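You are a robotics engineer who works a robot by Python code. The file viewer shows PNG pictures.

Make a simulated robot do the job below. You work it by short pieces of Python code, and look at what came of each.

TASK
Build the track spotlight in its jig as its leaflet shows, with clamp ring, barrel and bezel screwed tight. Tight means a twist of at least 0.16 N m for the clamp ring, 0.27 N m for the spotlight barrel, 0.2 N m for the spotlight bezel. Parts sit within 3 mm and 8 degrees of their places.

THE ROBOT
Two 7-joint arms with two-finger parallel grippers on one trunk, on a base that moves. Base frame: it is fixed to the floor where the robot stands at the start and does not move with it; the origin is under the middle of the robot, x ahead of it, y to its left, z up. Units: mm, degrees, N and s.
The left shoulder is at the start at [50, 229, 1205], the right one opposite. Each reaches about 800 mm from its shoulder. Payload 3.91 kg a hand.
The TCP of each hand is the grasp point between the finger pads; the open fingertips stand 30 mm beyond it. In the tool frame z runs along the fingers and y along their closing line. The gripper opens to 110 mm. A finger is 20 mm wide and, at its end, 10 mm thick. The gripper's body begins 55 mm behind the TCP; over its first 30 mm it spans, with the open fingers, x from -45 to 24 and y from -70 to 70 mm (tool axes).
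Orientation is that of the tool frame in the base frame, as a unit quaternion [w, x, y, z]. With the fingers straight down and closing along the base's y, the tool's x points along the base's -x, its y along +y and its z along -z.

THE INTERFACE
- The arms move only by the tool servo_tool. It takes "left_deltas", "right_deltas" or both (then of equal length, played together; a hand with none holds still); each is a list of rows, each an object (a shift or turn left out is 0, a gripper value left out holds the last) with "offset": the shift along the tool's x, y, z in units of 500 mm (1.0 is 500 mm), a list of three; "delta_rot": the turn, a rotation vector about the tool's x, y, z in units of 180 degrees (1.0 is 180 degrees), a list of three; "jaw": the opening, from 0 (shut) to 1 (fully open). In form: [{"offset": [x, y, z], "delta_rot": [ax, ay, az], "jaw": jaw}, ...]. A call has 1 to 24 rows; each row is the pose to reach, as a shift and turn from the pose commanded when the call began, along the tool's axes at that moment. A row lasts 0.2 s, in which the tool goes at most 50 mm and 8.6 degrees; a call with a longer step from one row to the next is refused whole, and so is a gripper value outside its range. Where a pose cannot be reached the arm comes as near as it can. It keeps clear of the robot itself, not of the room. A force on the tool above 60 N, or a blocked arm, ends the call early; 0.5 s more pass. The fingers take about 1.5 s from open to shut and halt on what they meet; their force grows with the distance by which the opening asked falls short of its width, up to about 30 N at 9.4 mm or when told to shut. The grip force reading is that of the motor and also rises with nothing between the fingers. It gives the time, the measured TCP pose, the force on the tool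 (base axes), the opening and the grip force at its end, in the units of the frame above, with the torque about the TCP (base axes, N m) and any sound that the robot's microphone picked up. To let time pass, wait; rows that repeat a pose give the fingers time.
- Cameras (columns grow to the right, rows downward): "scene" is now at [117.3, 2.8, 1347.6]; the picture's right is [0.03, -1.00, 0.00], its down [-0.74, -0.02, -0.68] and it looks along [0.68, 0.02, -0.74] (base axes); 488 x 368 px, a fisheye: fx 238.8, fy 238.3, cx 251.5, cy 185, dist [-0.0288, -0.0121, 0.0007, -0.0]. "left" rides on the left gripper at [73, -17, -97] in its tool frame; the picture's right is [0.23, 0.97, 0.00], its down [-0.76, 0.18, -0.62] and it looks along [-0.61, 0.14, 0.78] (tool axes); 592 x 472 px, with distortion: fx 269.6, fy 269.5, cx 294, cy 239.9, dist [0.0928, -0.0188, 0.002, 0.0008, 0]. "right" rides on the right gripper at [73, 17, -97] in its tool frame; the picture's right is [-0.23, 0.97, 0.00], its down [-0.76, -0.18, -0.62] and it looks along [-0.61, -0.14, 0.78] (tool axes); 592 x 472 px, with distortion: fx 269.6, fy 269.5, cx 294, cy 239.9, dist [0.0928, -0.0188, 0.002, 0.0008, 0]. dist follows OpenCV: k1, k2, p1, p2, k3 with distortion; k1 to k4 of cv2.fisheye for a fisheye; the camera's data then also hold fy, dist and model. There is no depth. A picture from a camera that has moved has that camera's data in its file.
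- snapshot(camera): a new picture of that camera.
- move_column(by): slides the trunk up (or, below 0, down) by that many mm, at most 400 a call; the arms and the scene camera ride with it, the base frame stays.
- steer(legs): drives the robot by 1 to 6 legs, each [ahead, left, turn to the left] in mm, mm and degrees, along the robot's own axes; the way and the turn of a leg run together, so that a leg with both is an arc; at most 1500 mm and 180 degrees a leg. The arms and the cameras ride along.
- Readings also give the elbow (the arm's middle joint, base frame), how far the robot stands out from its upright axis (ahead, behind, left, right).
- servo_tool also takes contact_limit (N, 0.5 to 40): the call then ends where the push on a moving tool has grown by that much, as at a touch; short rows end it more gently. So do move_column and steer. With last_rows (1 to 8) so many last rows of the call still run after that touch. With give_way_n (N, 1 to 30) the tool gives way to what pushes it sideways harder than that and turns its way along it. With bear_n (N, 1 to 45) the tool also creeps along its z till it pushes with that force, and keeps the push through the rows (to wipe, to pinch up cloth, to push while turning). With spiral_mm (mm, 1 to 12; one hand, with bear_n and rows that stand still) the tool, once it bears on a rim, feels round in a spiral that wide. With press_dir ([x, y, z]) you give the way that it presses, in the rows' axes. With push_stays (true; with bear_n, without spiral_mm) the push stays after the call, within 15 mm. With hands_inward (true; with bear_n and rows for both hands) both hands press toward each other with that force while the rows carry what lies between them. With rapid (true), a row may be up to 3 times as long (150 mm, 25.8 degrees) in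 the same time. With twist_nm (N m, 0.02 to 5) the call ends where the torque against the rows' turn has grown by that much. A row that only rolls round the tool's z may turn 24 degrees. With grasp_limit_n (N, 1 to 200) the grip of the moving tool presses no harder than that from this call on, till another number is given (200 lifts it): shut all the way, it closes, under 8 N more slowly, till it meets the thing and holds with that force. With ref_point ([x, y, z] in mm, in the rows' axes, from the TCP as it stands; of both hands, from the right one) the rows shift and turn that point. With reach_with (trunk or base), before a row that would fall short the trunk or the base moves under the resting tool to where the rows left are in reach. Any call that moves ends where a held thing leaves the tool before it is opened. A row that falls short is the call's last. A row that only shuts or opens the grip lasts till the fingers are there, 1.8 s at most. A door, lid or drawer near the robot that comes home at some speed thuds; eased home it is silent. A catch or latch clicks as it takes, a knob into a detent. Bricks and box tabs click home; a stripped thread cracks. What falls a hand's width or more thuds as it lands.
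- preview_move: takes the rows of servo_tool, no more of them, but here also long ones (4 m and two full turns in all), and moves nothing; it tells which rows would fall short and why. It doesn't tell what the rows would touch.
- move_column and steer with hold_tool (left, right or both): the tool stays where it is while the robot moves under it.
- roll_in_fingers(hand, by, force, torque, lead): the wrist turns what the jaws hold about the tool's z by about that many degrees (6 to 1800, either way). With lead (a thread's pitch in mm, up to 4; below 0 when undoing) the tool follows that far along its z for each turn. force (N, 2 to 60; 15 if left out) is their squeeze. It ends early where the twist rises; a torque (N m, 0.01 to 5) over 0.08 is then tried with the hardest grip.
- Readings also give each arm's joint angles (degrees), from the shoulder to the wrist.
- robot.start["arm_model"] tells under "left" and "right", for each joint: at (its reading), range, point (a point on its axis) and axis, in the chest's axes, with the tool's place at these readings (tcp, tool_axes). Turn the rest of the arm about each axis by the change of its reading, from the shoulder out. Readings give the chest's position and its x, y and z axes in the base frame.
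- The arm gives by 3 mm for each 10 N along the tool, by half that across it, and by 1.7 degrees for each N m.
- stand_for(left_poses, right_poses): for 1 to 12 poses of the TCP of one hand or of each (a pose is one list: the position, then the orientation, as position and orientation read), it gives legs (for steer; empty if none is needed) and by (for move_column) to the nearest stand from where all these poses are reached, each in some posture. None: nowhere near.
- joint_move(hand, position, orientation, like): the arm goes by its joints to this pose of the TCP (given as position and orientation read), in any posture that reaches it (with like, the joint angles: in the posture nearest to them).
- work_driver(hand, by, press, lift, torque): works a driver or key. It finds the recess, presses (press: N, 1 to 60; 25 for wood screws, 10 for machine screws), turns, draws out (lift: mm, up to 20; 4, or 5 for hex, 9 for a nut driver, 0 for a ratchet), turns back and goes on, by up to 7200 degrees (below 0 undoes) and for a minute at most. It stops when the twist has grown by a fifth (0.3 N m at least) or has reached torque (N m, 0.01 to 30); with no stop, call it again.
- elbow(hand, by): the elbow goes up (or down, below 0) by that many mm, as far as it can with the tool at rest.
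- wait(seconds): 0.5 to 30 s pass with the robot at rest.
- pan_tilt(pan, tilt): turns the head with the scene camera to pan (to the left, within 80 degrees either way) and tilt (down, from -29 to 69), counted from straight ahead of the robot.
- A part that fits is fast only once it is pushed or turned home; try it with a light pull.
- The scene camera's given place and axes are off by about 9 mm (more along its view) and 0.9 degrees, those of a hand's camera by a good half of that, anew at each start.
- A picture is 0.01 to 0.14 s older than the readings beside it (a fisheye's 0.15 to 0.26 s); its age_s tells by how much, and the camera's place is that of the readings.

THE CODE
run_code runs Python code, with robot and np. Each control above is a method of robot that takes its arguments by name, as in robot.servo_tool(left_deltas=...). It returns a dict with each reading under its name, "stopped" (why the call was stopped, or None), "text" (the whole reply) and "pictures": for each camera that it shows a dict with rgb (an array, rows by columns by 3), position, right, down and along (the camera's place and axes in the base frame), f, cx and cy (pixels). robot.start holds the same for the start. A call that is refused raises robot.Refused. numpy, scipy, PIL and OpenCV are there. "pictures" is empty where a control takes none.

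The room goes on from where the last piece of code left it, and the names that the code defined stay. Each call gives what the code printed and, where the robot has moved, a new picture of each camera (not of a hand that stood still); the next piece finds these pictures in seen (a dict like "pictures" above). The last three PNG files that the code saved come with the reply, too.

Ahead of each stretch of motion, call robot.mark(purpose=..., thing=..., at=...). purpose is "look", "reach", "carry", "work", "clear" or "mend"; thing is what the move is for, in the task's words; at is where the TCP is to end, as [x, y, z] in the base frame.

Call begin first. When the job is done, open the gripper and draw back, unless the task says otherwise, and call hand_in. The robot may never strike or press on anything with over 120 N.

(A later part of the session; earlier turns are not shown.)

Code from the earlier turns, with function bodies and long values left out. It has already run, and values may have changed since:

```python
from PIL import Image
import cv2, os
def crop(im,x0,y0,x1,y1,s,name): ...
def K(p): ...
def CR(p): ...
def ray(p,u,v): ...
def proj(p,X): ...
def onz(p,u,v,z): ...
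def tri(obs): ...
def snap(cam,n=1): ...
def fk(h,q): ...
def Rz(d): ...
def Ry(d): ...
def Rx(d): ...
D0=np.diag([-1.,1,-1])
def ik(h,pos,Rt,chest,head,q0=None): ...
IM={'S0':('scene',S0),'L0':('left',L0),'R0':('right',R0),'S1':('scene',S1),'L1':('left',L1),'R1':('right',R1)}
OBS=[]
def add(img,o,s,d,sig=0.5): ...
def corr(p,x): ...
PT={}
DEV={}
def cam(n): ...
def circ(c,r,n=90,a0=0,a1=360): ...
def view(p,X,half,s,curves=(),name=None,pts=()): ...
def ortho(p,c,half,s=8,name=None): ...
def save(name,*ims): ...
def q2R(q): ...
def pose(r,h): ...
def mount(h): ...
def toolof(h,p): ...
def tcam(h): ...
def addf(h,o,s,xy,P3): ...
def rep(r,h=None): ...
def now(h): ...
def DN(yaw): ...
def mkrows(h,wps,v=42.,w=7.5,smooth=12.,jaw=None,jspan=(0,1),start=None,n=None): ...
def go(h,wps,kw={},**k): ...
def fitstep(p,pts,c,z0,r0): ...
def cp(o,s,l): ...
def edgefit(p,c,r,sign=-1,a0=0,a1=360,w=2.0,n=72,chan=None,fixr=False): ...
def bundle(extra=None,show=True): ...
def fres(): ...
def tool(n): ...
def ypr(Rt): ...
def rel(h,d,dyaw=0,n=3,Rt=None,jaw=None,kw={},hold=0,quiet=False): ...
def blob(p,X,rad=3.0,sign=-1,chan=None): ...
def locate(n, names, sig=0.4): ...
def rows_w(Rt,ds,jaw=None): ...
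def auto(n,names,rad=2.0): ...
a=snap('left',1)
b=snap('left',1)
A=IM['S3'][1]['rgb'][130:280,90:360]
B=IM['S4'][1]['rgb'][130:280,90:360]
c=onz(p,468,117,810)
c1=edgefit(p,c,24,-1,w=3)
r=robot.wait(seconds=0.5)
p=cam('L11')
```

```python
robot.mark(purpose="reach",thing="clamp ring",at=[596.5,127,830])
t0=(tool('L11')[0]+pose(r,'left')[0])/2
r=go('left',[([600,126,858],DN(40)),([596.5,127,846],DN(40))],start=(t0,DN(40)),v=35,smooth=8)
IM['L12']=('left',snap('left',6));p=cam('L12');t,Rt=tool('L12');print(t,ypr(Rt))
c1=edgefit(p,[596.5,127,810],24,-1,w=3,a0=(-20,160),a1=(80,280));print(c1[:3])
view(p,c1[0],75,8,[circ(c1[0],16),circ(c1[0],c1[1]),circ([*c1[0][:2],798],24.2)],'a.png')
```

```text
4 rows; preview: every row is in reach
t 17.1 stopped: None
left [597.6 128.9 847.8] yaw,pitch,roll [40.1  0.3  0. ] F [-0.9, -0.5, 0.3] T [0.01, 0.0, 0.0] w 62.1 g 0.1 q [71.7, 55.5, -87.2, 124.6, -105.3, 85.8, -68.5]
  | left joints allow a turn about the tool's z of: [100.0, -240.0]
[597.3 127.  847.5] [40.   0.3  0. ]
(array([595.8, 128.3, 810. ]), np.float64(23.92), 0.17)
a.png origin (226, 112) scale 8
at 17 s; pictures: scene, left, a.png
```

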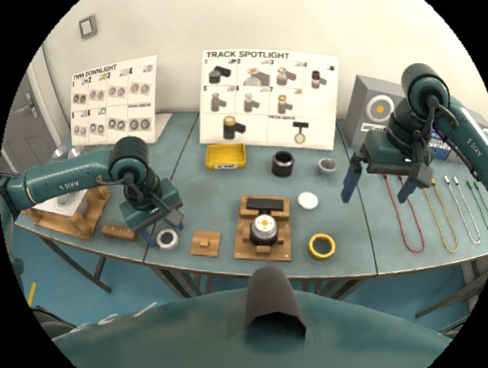

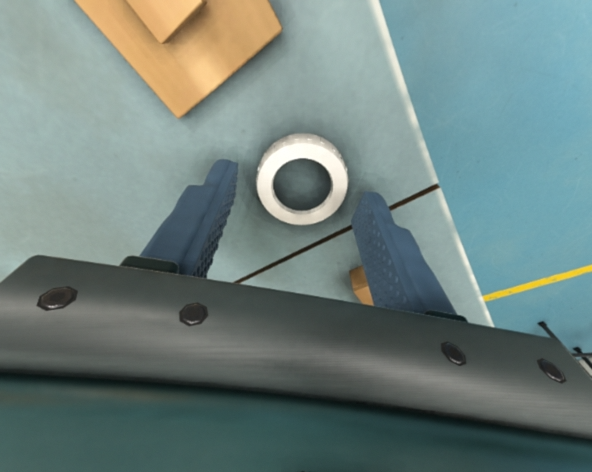

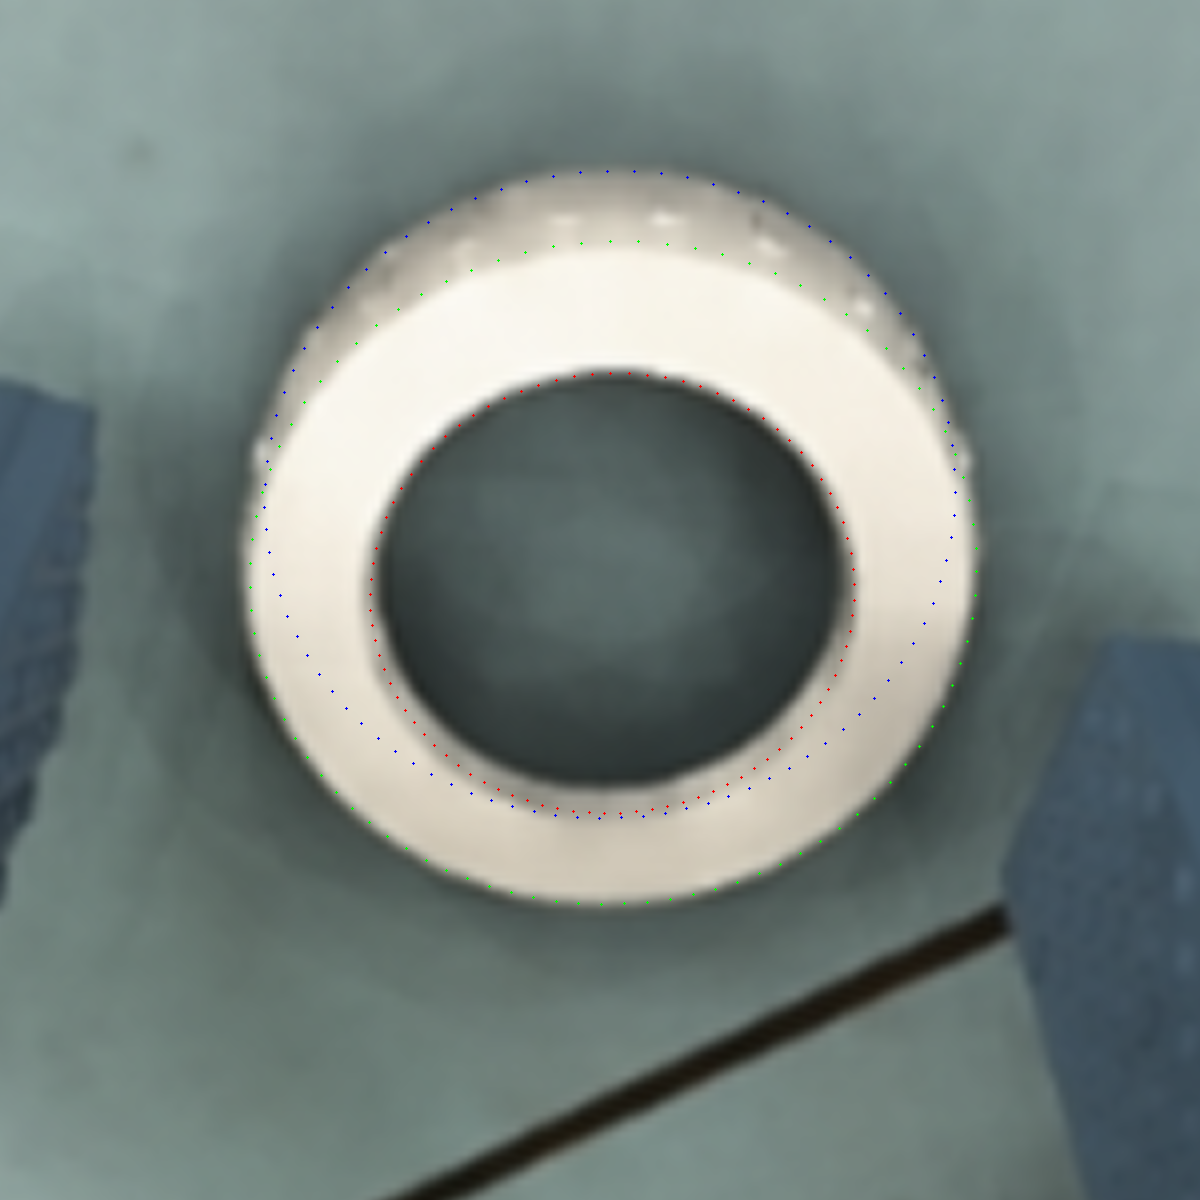

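```python
r=rel('left',[-1.3,1.2,-16.5],n=3,Rt=Rt,jaw=56)
IM['L13']=('left',snap('left',6));p=cam('L13');t,Rt=tool('L13');print(t,ypr(Rt))
for z in (809,810,811):
    c1=edgefit(p,[596,128,z],24,-1,w=2,a0=(-10,165),a1=(85,265));c2=edgefit(p,[596,128,z],16,1,w=1.5,a0=150,a1=300);print(c1[:3],c2[:3],Rt.T@(c1[0]-t))
view(p,c1[0],75,8,[circ(c1[0],16),circ(c1[0],c1[1]),circ([*c1[0][:2],798],24.2)],'a.png')
```

```text
t 18.1 stopped: None
left [597.  127.6 833.1] yaw,pitch,roll [40.1  0.4 -0. ] F [-0.3, 0.1, -0.8] T [-0.02, -0.02, 0.04] w 56.4 g 0.1 q [69.9, 55.1, -88.3, 123.7, -107.6, 84.2, -68.6]
  | left joints allow a turn about the tool's z of: [100.0, -250.0]
[596.1 128.5 833.7] [40.1  0.2  0. ]
(array([595.7, 127.9, 809. ]), np.float64(25.59), 0.42) (array([600.5, 132.6, 809. ]), np.float64(20.18), 0.43) [ 0.7 -0.3 24.8]
(array([595.7, 130. , 810. ]), np.float64(25.24), 0.4) (array([599., 132., 810.]), np.float64(18.89), 0.43) [-0.7  1.3 23.8]
(array([595.9, 130.8, 811. ]), np.float64(23.94), 0.05) (array([595.8, 130.4, 811. ]), np.float64(16.06), 0.04) [-1.4  1.9 22.8]
a.png origin (226, 129) scale 8
at 18 s; pictures: scene, left, a.png
```

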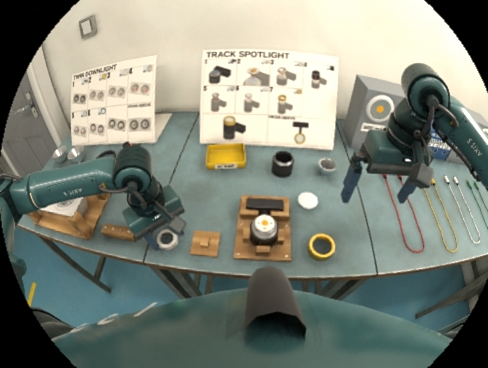

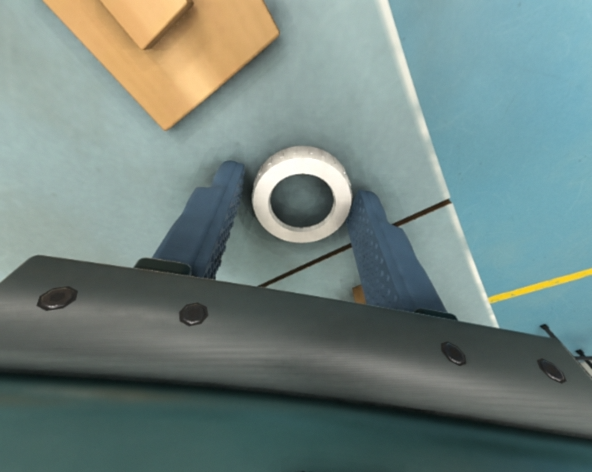

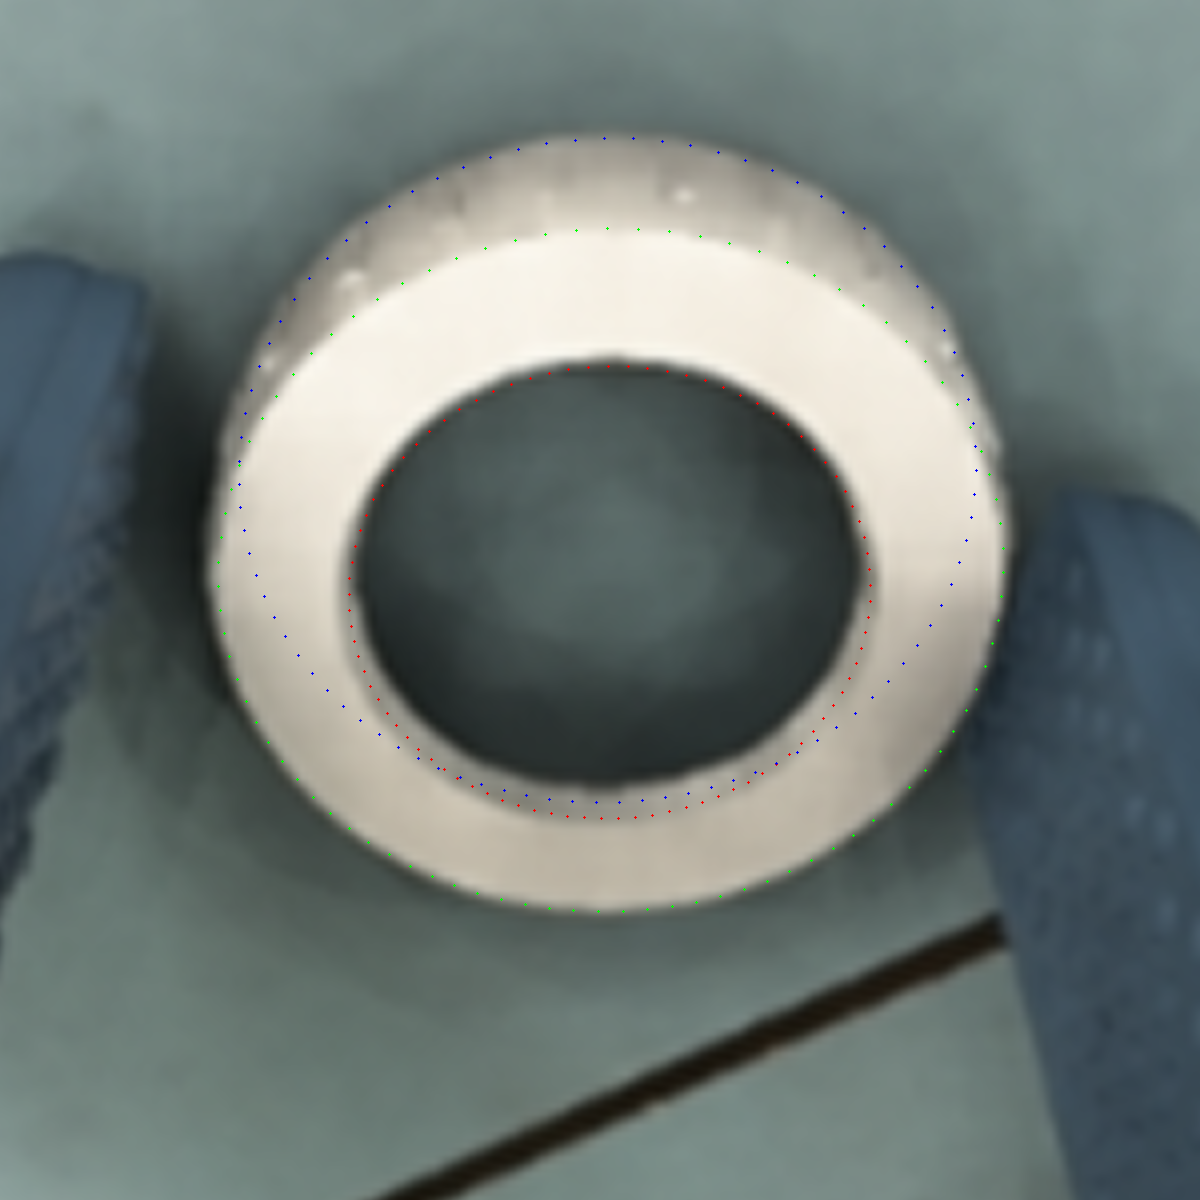

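```python
o=(np.array([-1.2,1.7,1.5])/500).tolist()
r=robot.servo_tool(left_deltas=[{'offset':o},{'offset':o,'jaw':0.0}],grasp_limit_n=20);rep(r,'left')
def inhand(h,p,zs,r0,arcs=((0,180),),sign=-1,c0=(0,0),w=2,chan=None):
    # circle fit in a frame that is the tool's, turned so that z is up
    k=tcam(h);q=dict(k);q['rgb']=p['rgb'];q['position']=D0@k['position'];q['right'],q['down'],q['along']=(D0@CR(k)).T
    out=[]
    for z in zs:
        c,rr,e,_=edgefit(q,[-c0[0],c0[1],-z],r0,sign,a0=[a for a,b in arcs],a1=[b for a,b in arcs],w=w,chan=chan);out.append((np.round(D0@c,2).tolist(),float(rr),e));print(out[-1])
    return q
IM['L14']=('left',snap('left',6))
q=inhand('left',IM['L14'][1],[20.5,21.5,22.5],24,[(-50,50),(125,230)])
q=inhand('left',IM['L14'][1],[20.5,21.5,22.5],16,[(110,250)],1,w=1.5)
view(q,[0,0,-21.5],75,8,[circ([0,0,-21.5],16),circ([0,0,-21.5],24)],'a.png')
```

```text
t 19.0 stopped: None
left [597.1 130.6 829.7] yaw,pitch,roll [40.1  0.3  0. ] F [0.1, 0.4, 0.2] T [0.02, 0.03, 0.04] w 47.6 g 18.0 q [69.6, 55.8, -88.4, 123.8, -107.9, 83.9, -69.0]
  | left joints allow a turn about the tool's z of: [100.0, -250.0]
([0.01, 0.14, 20.5], 23.92, 0.1)
([-0.57, 0.28, 21.5], 24.13, 0.1)
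([-1.16, 0.44, 22.5], 24.35, 0.1)
([0.82, -0.12, 20.5], 15.72, 0.06)
([0.25, 0.03, 21.5], 15.85, 0.06)
([-0.38, 0.16, 22.5], 16.05, 0.06)
a.png origin (223, 127) scale 8
at 19 s; pictures: scene, left, a.png
```

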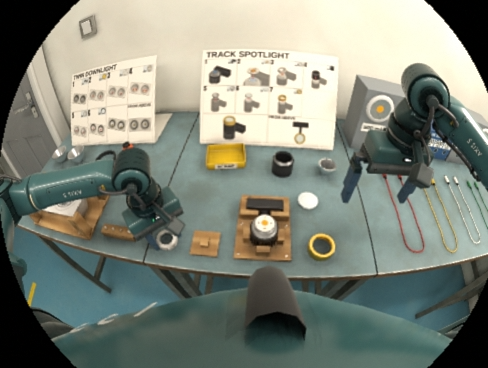

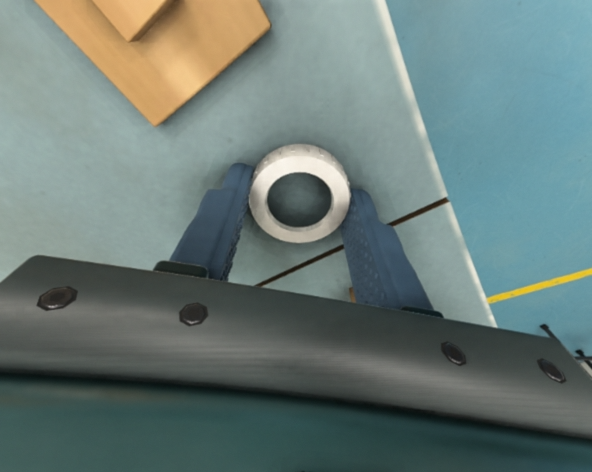

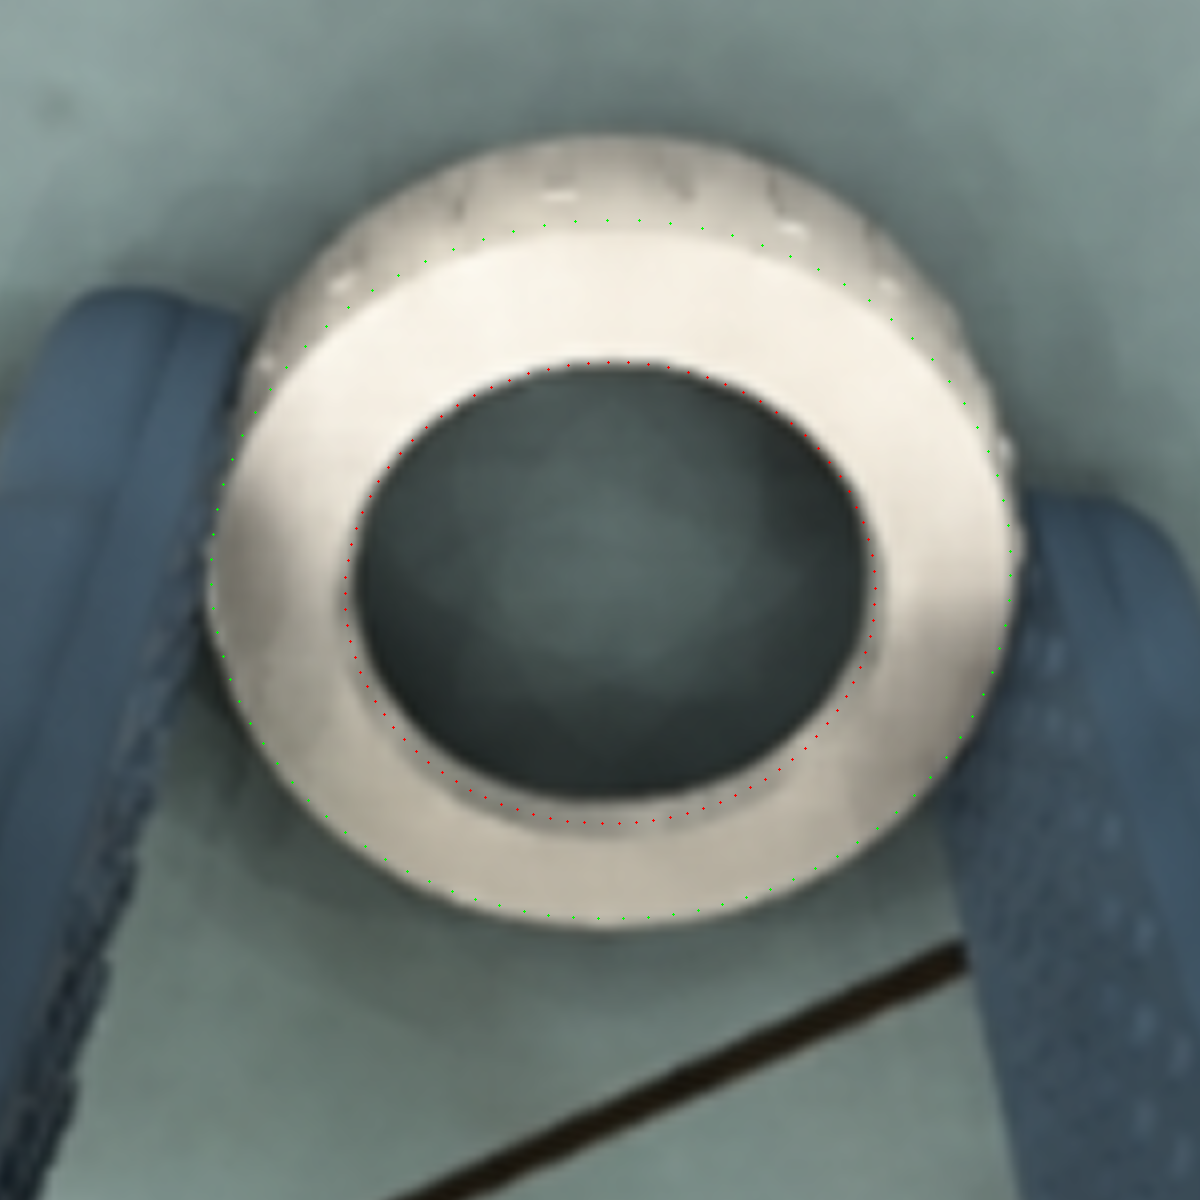

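```python
AX=np.array([605.0,-85.5])
robot.mark(purpose="carry",thing="clamp ring",at=[605,-85.5,897])
t0=(tool('L14')[0]+pose(r,'left')[0])/2;print(t0)
r=go('left',[([597,128,880],DN(40)),([601,30,930],DN(40)),([605,-85.5,930],DN(40)),([605,-85.5,907],DN(40))],start=(t0,DN(40)),v=40)
IM['L15']=('left',snap('left',6));p=cam('L15')
view(p,[605,-85.5,870],140,4.5,[],'a.png',pts=[PT[k] for k in ['sA','sB','sC','sD','jA','jB','kA','kB','kC','kD','kE']])
```

```text
[596.4 131.3 829.3]
9 rows; preview: every row is in reach
t 21.3 stopped: None
left [603.8 -87.3 905.3] yaw,pitch,roll [40.1  0.3  0. ] F [0.1, -0.5, -0.1] T [0.0, 0.03, 0.06] w 47.9 g 17.6 q [80.2, 14.0, -85.7, 105.0, -98.5, 94.4, -47.5]
  | left joints allow a turn about the tool's z of: [120.0, -220.0]
a.png origin (160, 52) scale 4.5
at 21 s; pictures: scene, left, a.png
```

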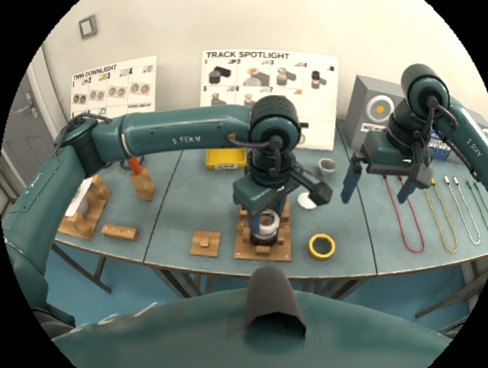

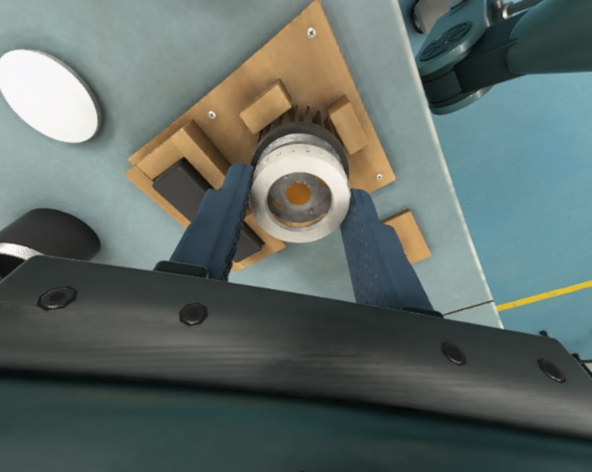

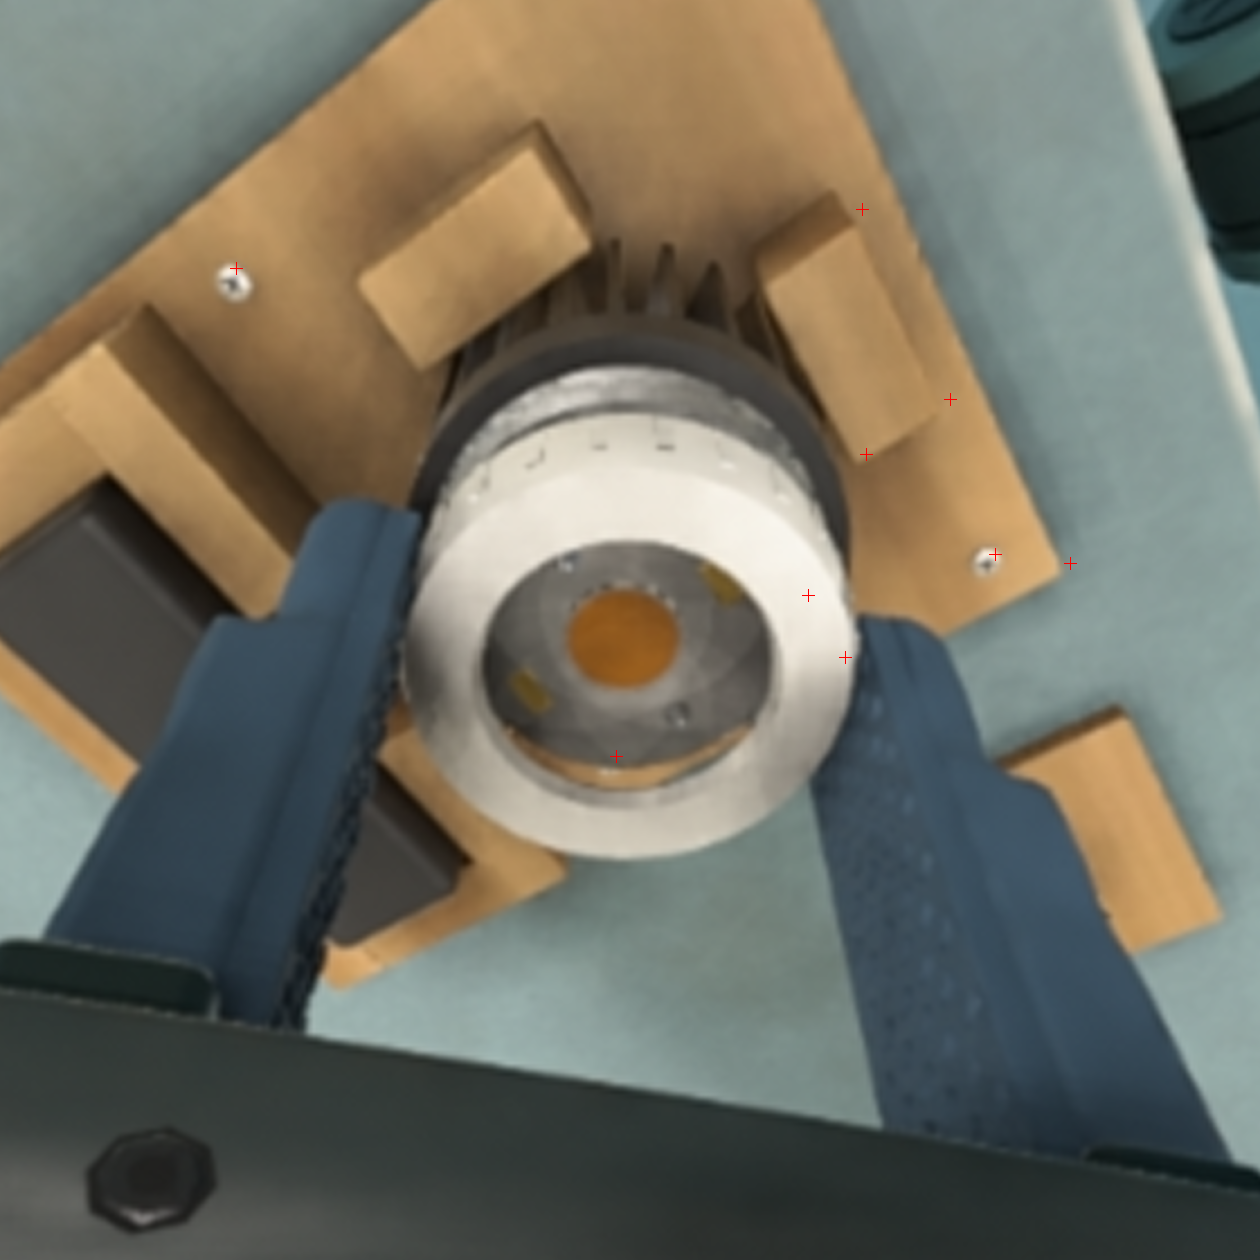

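```python
add('L15',(160,52),4.5,dict(sC=(233,283),sB=(986,561),jB=(1061,572),kA=(852,224),kB=(938,412),kC=(859,462),tA=(1121,714),tB=(1223,916)),0.5)
auto('L15',['sA']);print(OBS[-1])
auto('L10',['sA','sB','sC'])
def orange(p,u,v):
    g=p['rgb'].astype(float);b=(g[...,0]-g[...,2])/(g.sum(2)+1)
    yy,xx=np.mgrid[int(v)-18:int(v)+19,int(u)-18:int(u)+19];a=b[yy,xx];m=np.hypot(xx-u,yy-v)<16
    hi=np.median(a[np.hypot(xx-u,yy-v)<5]);lo=np.percentile(a[m],10);w=np.clip((a-lo)/(hi-lo)*2-.5,0,1)*m
    return (w*xx).sum()/w.sum(),(w*yy).sum()/w.sum()
for n,uv in [('L10',(299,196)),('L15',(298,193))]: OBS.append((n,'led2',*orange(IM[n][1],*uv),.4))
add('L10',(250,130),8,dict(pR=(199,493),pL=(587,575)));add('L15',(160,52),4.5,dict(pR=(568,566),pL=(680,719)))
bundle(fres)
t,Rt=tool('L15');print(t,ypr(Rt))
q=inhand('left',IM['L15'][1],[20.5,21.5],24,[(-50,50),(135,220)])
```

```text
('L15', 'sA', np.float64(310.93858071655836), np.float64(32.43048831096971), 0.4)
cost 108.85961038990212
scene [-2.03, 6.79, 3.39, -0.7, 0.01, -0.38]
left [-1.16, 2.41, 8.88, -0.13, -0.4, -0.33]
right [4.52, -0.03, -8.05, -0.4, 0.48, -0.53]
bD [655.7 -34.4 827.8]; bez [ 578.2 -210.7  818. ]; disc [ 710.6 -199.6  806.9]; hL [604.   46.4 813.3]; hR [596.8  22.7 813.3]; jA [ 552.2 -142.4  803.9]; jB [559.3 -23.  804. ]; kA [561.8 -96.8 826.1]; kB [563.5 -69.5 826.6]; kC [576.  -70.  827.3]; kD [593.6 -55.5 826.1]; kE [594.3 -42.7 826.1]; led [600.7  34.6 813.2]; led2 [605.4 -86.3 869.2]; pL [605.7 -74.1 871. ]; pR [604.  -98.4 871.4]; pad [604.8 -85.5 866.6]; pinL [605.9 -73.1 868. ]; pinR [604.4 -97.8 868. ]; refl [ 813.4 -266.7  832. ]; ring [682.7 101.2 807.7]; sA [ 562.2 -133.3  806.5]; sB [568.4 -33.5 806.4]; sC [ 637.  -137.8  806.5]; sD [642.8 -38.2 806.5]; tA [561.7  12.3 802.5]; tB [565.3  71.7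 802.5]; tC [620.7   8.7 802.6]; tD [624.7  68.4 802.5]; tipL [606.  -73.2 871.3]; tipR [604.3 -98.1 871.2]
res ('R1', 'tC') [0.8 0.7]
res ('R2', 'kA') [-0.6  0.8]
res ('R2', 'kB') [ 0.7 -1.4]
res ('L10', 'sC') [-4.8 -1.4]
[603.7 -88.4 905.1] [40.1  0.3  0. ]
([0.22, 0.17, 20.5], 24.06, 0.18)
([-0.38, 0.36, 21.5], 24.27, 0.2)
at 21 s; pictures: none, as the robot has not moved
```

```python
OBS[:]=[o for o in OBS if o[:2]!=('L10','sC')]
bundle(fres,False);AX=((PT['tipL']+PT['tipR'])/2)[:2];t,Rt=tool('L15');print(AX,t,PT['led2'])
d=np.r_[AX-t[:2],-1.5];print(d)
r=rel('left',d,n=2,Rt=Rt)
def fix(n,h,names,n_=4):
    IM[n]=(h,snap(h,n_));auto(n,names);locate(n,None);t,Rt=tool(n);print(n,'tool',np.round(t,2).tolist(),ypr(Rt),'to axis',np.round(AX-t[:2],2).tolist());return t,Rt
t,Rt=fix('L16','left',['sA','sB','sC'])
```

```text
cost 81.78235899848436
scene [-2.04, 6.72, 3.34, -0.7, 0.01, -0.37]
left [-1.19, 2.42, 8.88, -0.13, -0.39, -0.33]
right [4.53, 0.01, -8.04, -0.38, 0.47, -0.53]
[605.1 -85.7] [603.7 -88.4 905.1] [605.7 -86.  868.7]
[ 1.4  2.7 -1.5]
t 22.0 stopped: None
left [606.6 -84.2 903.8] yaw,pitch,roll [40.1  0.3  0. ] F [0.2, 0.5, -0.1] T [0.01, -0.01, 0.0] w 47.9 g 17.6 q [80.1, 14.5, -85.7, 105.1, -98.6, 94.2, -47.9]
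  | left joints allow a turn about the tool's z of: [120.0, -220.0]
L16 dev [-1.09, -0.97, -0.32, 0.03, -0.04, 0.01] res [-0.0, -0.1, -0.2, 0.1, 0.1, -0.0]
L16 tool [605.66, -85.86, 904.0] [40.1  0.3  0. ] to axis [-0.52, 0.21]
at 22 s; pictures: scene
```

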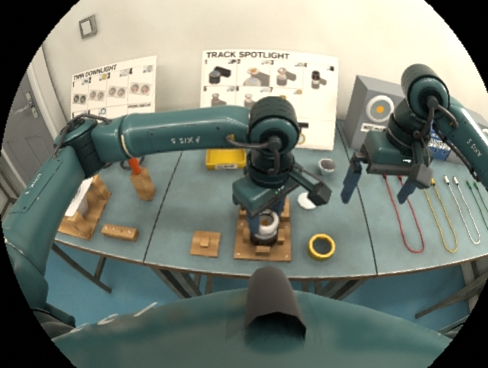

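```python
r=robot.servo_tool(left_deltas=rows_w(Rt,[(-.2,.1,-2.0*k) for k in range(1,8)]),contact_limit=4);rep(r,'left')
t,Rt=fix('L17','left',['sA','sB','sC'])
crop(IM['L17'][1]['rgb'],225,100,375,250,7,'a.png')
```

```text
t 24.0 stopped: stopped in row 7 (left hand): the force on the tool changed by as much as was asked; the commanded pose now lies on the row's line, as far along as the tool got
left [606.4 -83.6 894.2] yaw,pitch,roll [40.1  0.1  0.1] F [-0.4, -2.5, 0.6] T [0.01, -0.02, 0.0] w 47.9 g 17.9 q [79.3, 14.7, -86.6, 104.8, -99.7, 93.3, -48.3]
  | left joints allow a turn about the tool's z of: [120.0, -220.0]
  | stopped in row 7 (left hand): the force on the tool changed by as much as was asked; the commanded pose now lies on the row's line, as far along as the tool got
L17 dev [0.55, -0.47, 0.06, 0.01, 0.03, -0.01] res [-0.1, -0.1, -0.0, -0.0, 0.1, 0.1]
L17 tool [606.58, -84.94, 894.32] [40.   0.2  0. ] to axis [-1.44, -0.71]
at 24 s; pictures: scene, left, a.png
```

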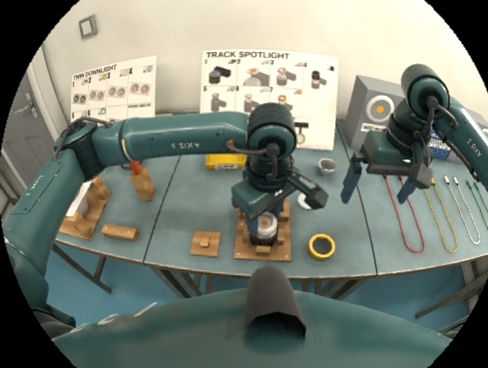

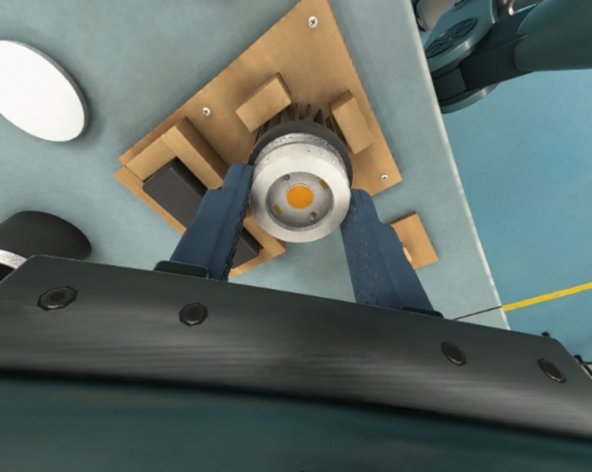

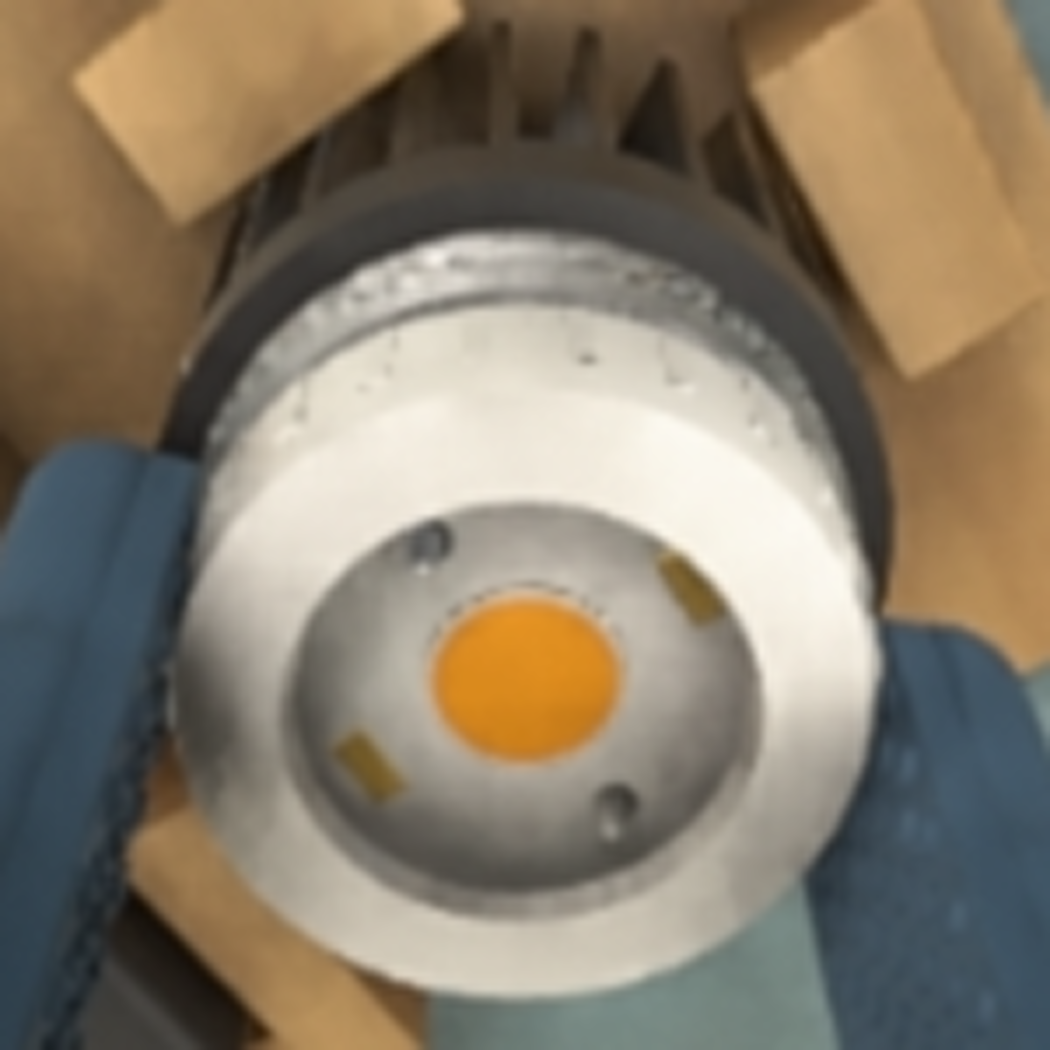

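```python
robot.mark(purpose="work",thing="clamp ring",at=[605.5,-85.5,892])
o=(Rt.T@np.array([-.8,-.7,0])/500).tolist()
rows=[{'offset':o,'delta_rot':[0,0,a/180]} for a in [6,24,42,60,78,96,110]]
r=robot.servo_tool(left_deltas=rows,bear_n=4,twist_nm=0.15);rep(r,'left')
IM['L18']=('left',snap('left',4));p=cam('L18')
view(p,[605,-85.5,870],170,3.5,[],'a.png',pts=[PT[k] for k in ['sA','sB','sC','sD']])
```

```text
t 25.9 stopped: None
left [604.9 -86.  895.3] yaw,pitch,roll [-69.9   0.   -0. ] F [-0.8, -4.6, 4.1] T [-0.09, -0.13, 0.07] w 47.8 g 17.0 q [83.9, 14.6, -91.4, 105.0, -96.5, 88.6, -157.4]
  | left joints allow a turn about the tool's z of: [10.0, -330.0]
a.png origin (130, 29) scale 3.5
at 26 s; pictures: scene, left, a.png
```

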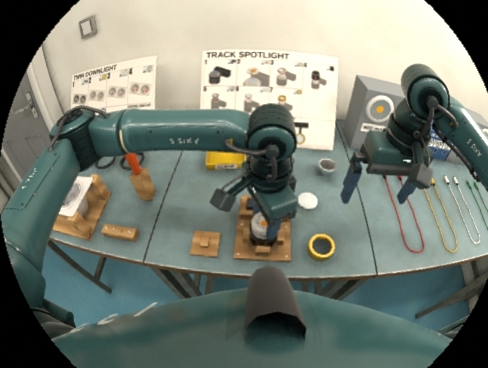

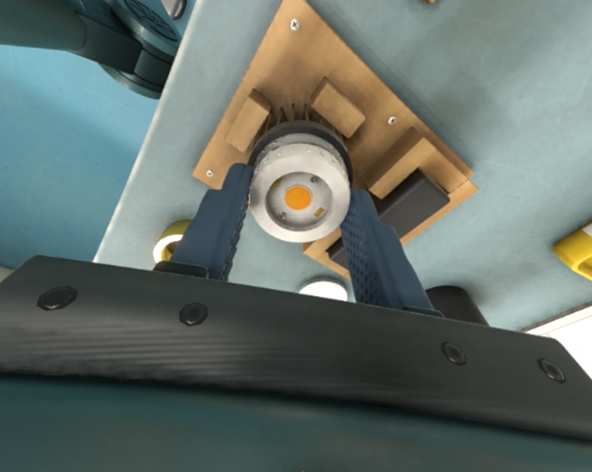

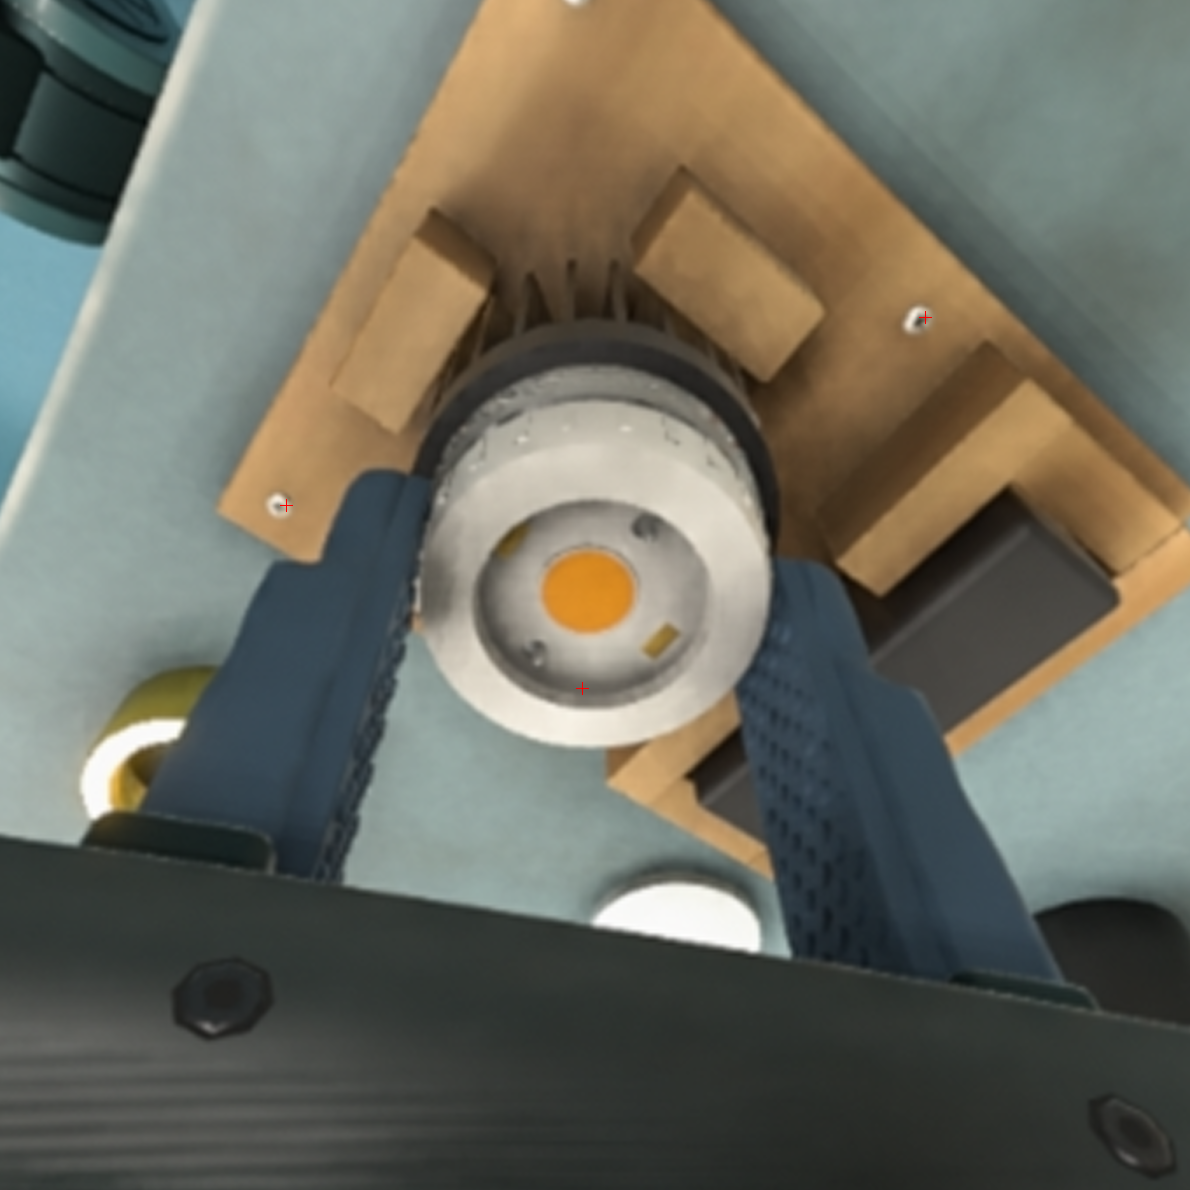

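```python
auto('L18',['sA','sB','sD'])
OBS.append(('L18','led2',*orange(IM['L18'][1],298,198),.4));OBS.append(('L17','led2',*orange(IM['L17'][1],300,196),.4))
add('L18',(130,29),3.5,dict(jA=(218,512),kE=(692,191),kD=(634,269),bD=(1033,383)),.6)
bundle(fres,False);AX=((PT['tipL']+PT['tipR'])/2)[:2];print(AX,PT['led2'])
for n in ['L15','L16','L17','L18']: print(n,np.round(tool(n)[0],2).tolist(),np.round(DEV[n],2).tolist())
q=inhand('left',IM['L18'][1],[20.5,21.5],24,[(-50,50),(135,220)])
```

```text
cost 92.65997316201558
scene [-2.07, 6.71, 3.53, -0.7, 0.03, -0.39]
left [-0.91, 2.48, 8.82, -0.1, -0.48, -0.39]
right [4.5, -0.02, -8.12, -0.4, 0.48, -0.52]
[605.  -85.6] [605.3 -85.6 868.7]
L15 [603.51, -88.17, 905.25] [0.66, -1.01, -1.61, 0.01, 0.01, 0.04]
L16 [605.51, -85.68, 904.14] [-0.84, -0.81, -0.4, 0.04, -0.05, 0.0]
L17 [606.52, -84.9, 894.28] [0.57, -0.53, 0.09, -0.0, 0.06, 0.02]
L18 [605.9, -85.86, 893.74] [1.28, 0.09, -0.04, 0.05, 0.03, -0.0]
([0.35, 0.24, 20.5], 23.99, 0.21)
([-0.27, 0.34, 21.5], 24.16, 0.12)
at 26 s; pictures: none, as the robot has not moved
```

```python
r=robot.roll_in_fingers(hand='left',by=900,force=15,torque=0.23,lead=1.25);rep(r,'left')
IM['L19']=('left',snap('left',4));p=cam('L19')
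view(p,[605,-85.5,870],170,3.5,[],'a.png',pts=[PT[k] for k in ['sA','sB','sC','sD']])
```

```text
t 86.2 stopped: None
left [605.3 -85.2 893.1] yaw,pitch,roll [-59.8  -0.1   0.2] F [-1.3, -0.3, 0.5] T [-0.01, 0.02, 0.01] w 72.9 g 0.2 q [85.2, 14.4, -92.9, 104.9, -95.6, 87.3, -147.1]
  | fingers rolled: 890.0
  | strokes: 6
a.png origin (129, 31) scale 3.5
at 86 s; pictures: scene, left, a.png
```

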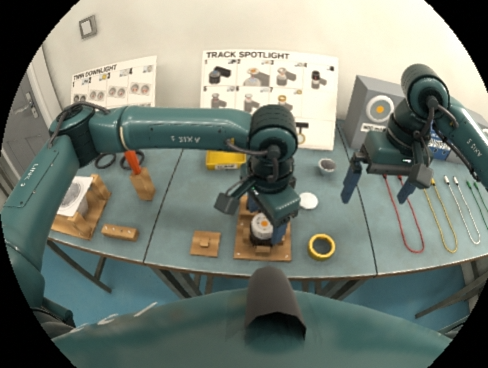

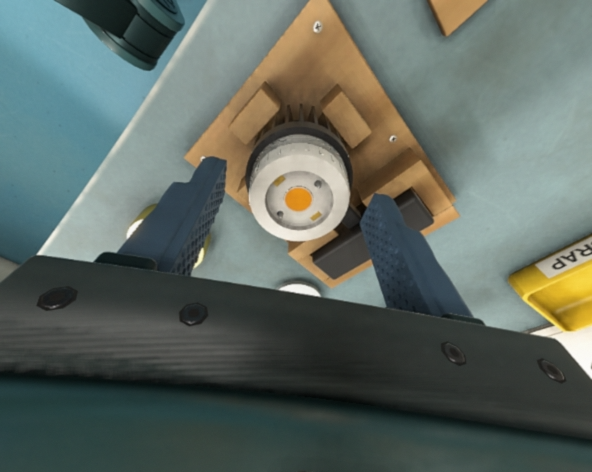

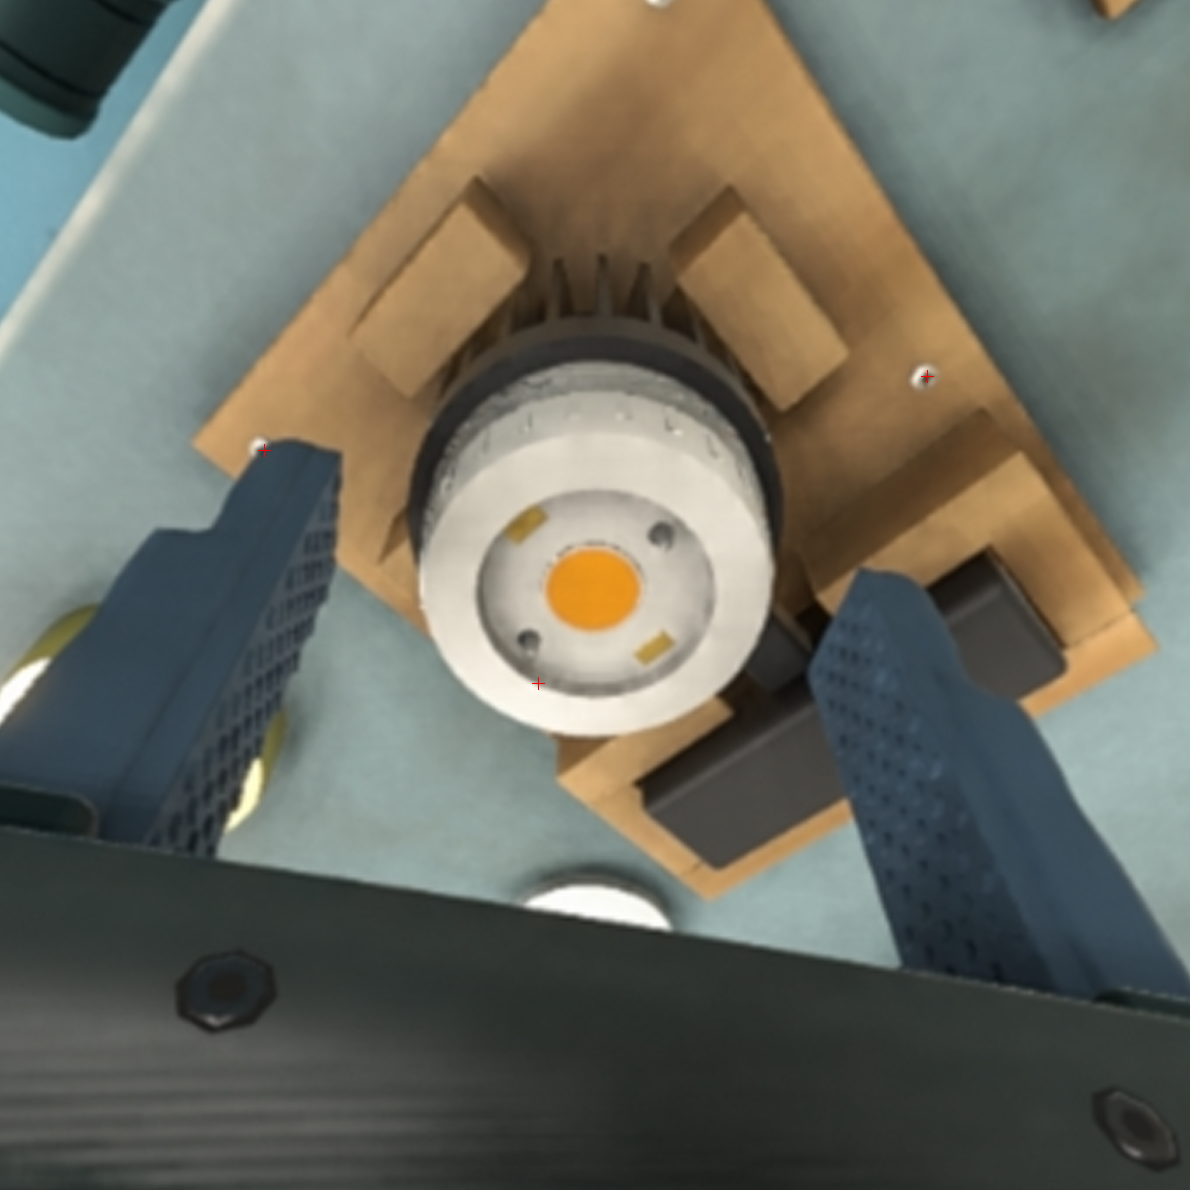

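```python
print(r['text'])
auto('L19',['sB','sD']);OBS.append(('L19','led2',*orange(IM['L19'][1],298,199),.4));add('L19',(129,31),3.5,dict(jA=(192,443)),.6);locate('L19',None);print(tool('L19')[0])
for n in ['L17','L18','L19']:
    p=cam(n);t,Rt=tool(n);a=np.degrees(np.arctan2(*(p['position'][:2]-AX)[::-1]))
    for z in (871,873):
        c,rr,e,_=edgefit(p,[*AX,z],16,1,a0=a-70,a1=a+70,w=1.5,fixr=True);c2=edgefit(p,[*AX,z],24,-1,a0=a+140,a1=a+220,w=2,fixr=True)
        u=(AX-p['position'][:2]);D=np.linalg.norm(u);u/=D
        print(n,z,'inner along',round((c[:2]-AX)@u,2),'outer',round((c2[0][:2]-AX)@u,2),'=> z',round(z+(c[:2]-AX)@u*(p['position'][2]-z)/(D-16),2),round(z+(c2[0][:2]-AX)@u*(p['position'][2]-z)/(D+24),2))
save('a.png',*[view(cam(n),[*AX,870],60,6) for n in ['L18','L19']])
```

```text
time_s: 86.2
left_position: [605.3, -85.2, 893.1]
left_orientation: [0.0, 0.499, 0.867, 0.002]
left_ft_force: [-1.3, -0.3, 0.5]
left_mean force: [-0.3, -0.18, -0.05]
left_wrist_torque: [-0.01, 0.02, 0.01]
left_width: 72.9
left_gripper_force: 0.2
left_joint angles: [85.2, 14.4, -92.9, 104.9, -95.6, 87.3, -147.1]
left_elbow: [599.6, 216.1, 1099.3]
right_position: [590.4, -278.1, 990.7]
right_orientation: [0.0, 0.018, 1.0, 0.0]
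right_ft_force: [0.5, -1.0, 0.7]
right_mean force: [0.03, 0.01, -0.05]
right_wrist_torque: [-0.03, 0.01, 0.02]
right_width: 109.8
right_gripper_force: 0.0
right_joint angles: [74.8, 52.8, -61.1, 124.9, -88.0, 108.9, -109.9]
right_elbow: [466.2, -532.3, 1086.0]
trunk travel left (down, up): [-346.0, 157.0]
robot x, y, heading: [232.8, -60.7, -1.9]
stands out: [430.0, 295.0, 336.0, 533.0]
chest position: [235.2, -60.7, 1126.0]
chest axes: [[0.9994, -0.0344, 0.0], [0.0344, 0.9994, 0.0], [0.0, 0.0, 1.0]]
head pan, tilt: [1.8, 47.4]
fingers rolled: 890.0
strokes: 6
L19 dev [0.85, 0.33, -0.28, 0.03, 0.01, -0.02] res [-0.3, -0.2, -0.2, 0.1, 0.6, 0.8, 0.2, -0.3]
[605.5 -85.9 892.6]
L17 871 inner along 1.83 outer 3.35 => z 875.2 875.29
L17 873 inner along 0.98 outer 1.73 => z 875.21 875.17
L18 871 inner along 0.87 outer 2.26 => z 872.94 873.84
L18 873 inner along 0.01 outer 0.59 => z 873.01 873.72
L19 871 inner along -0.23 outer 0.18 => z 870.48 871.23
L19 873 inner along -1.08 outer -1.47 => z 870.63 871.2
at 86 s; pictures: a.png
```

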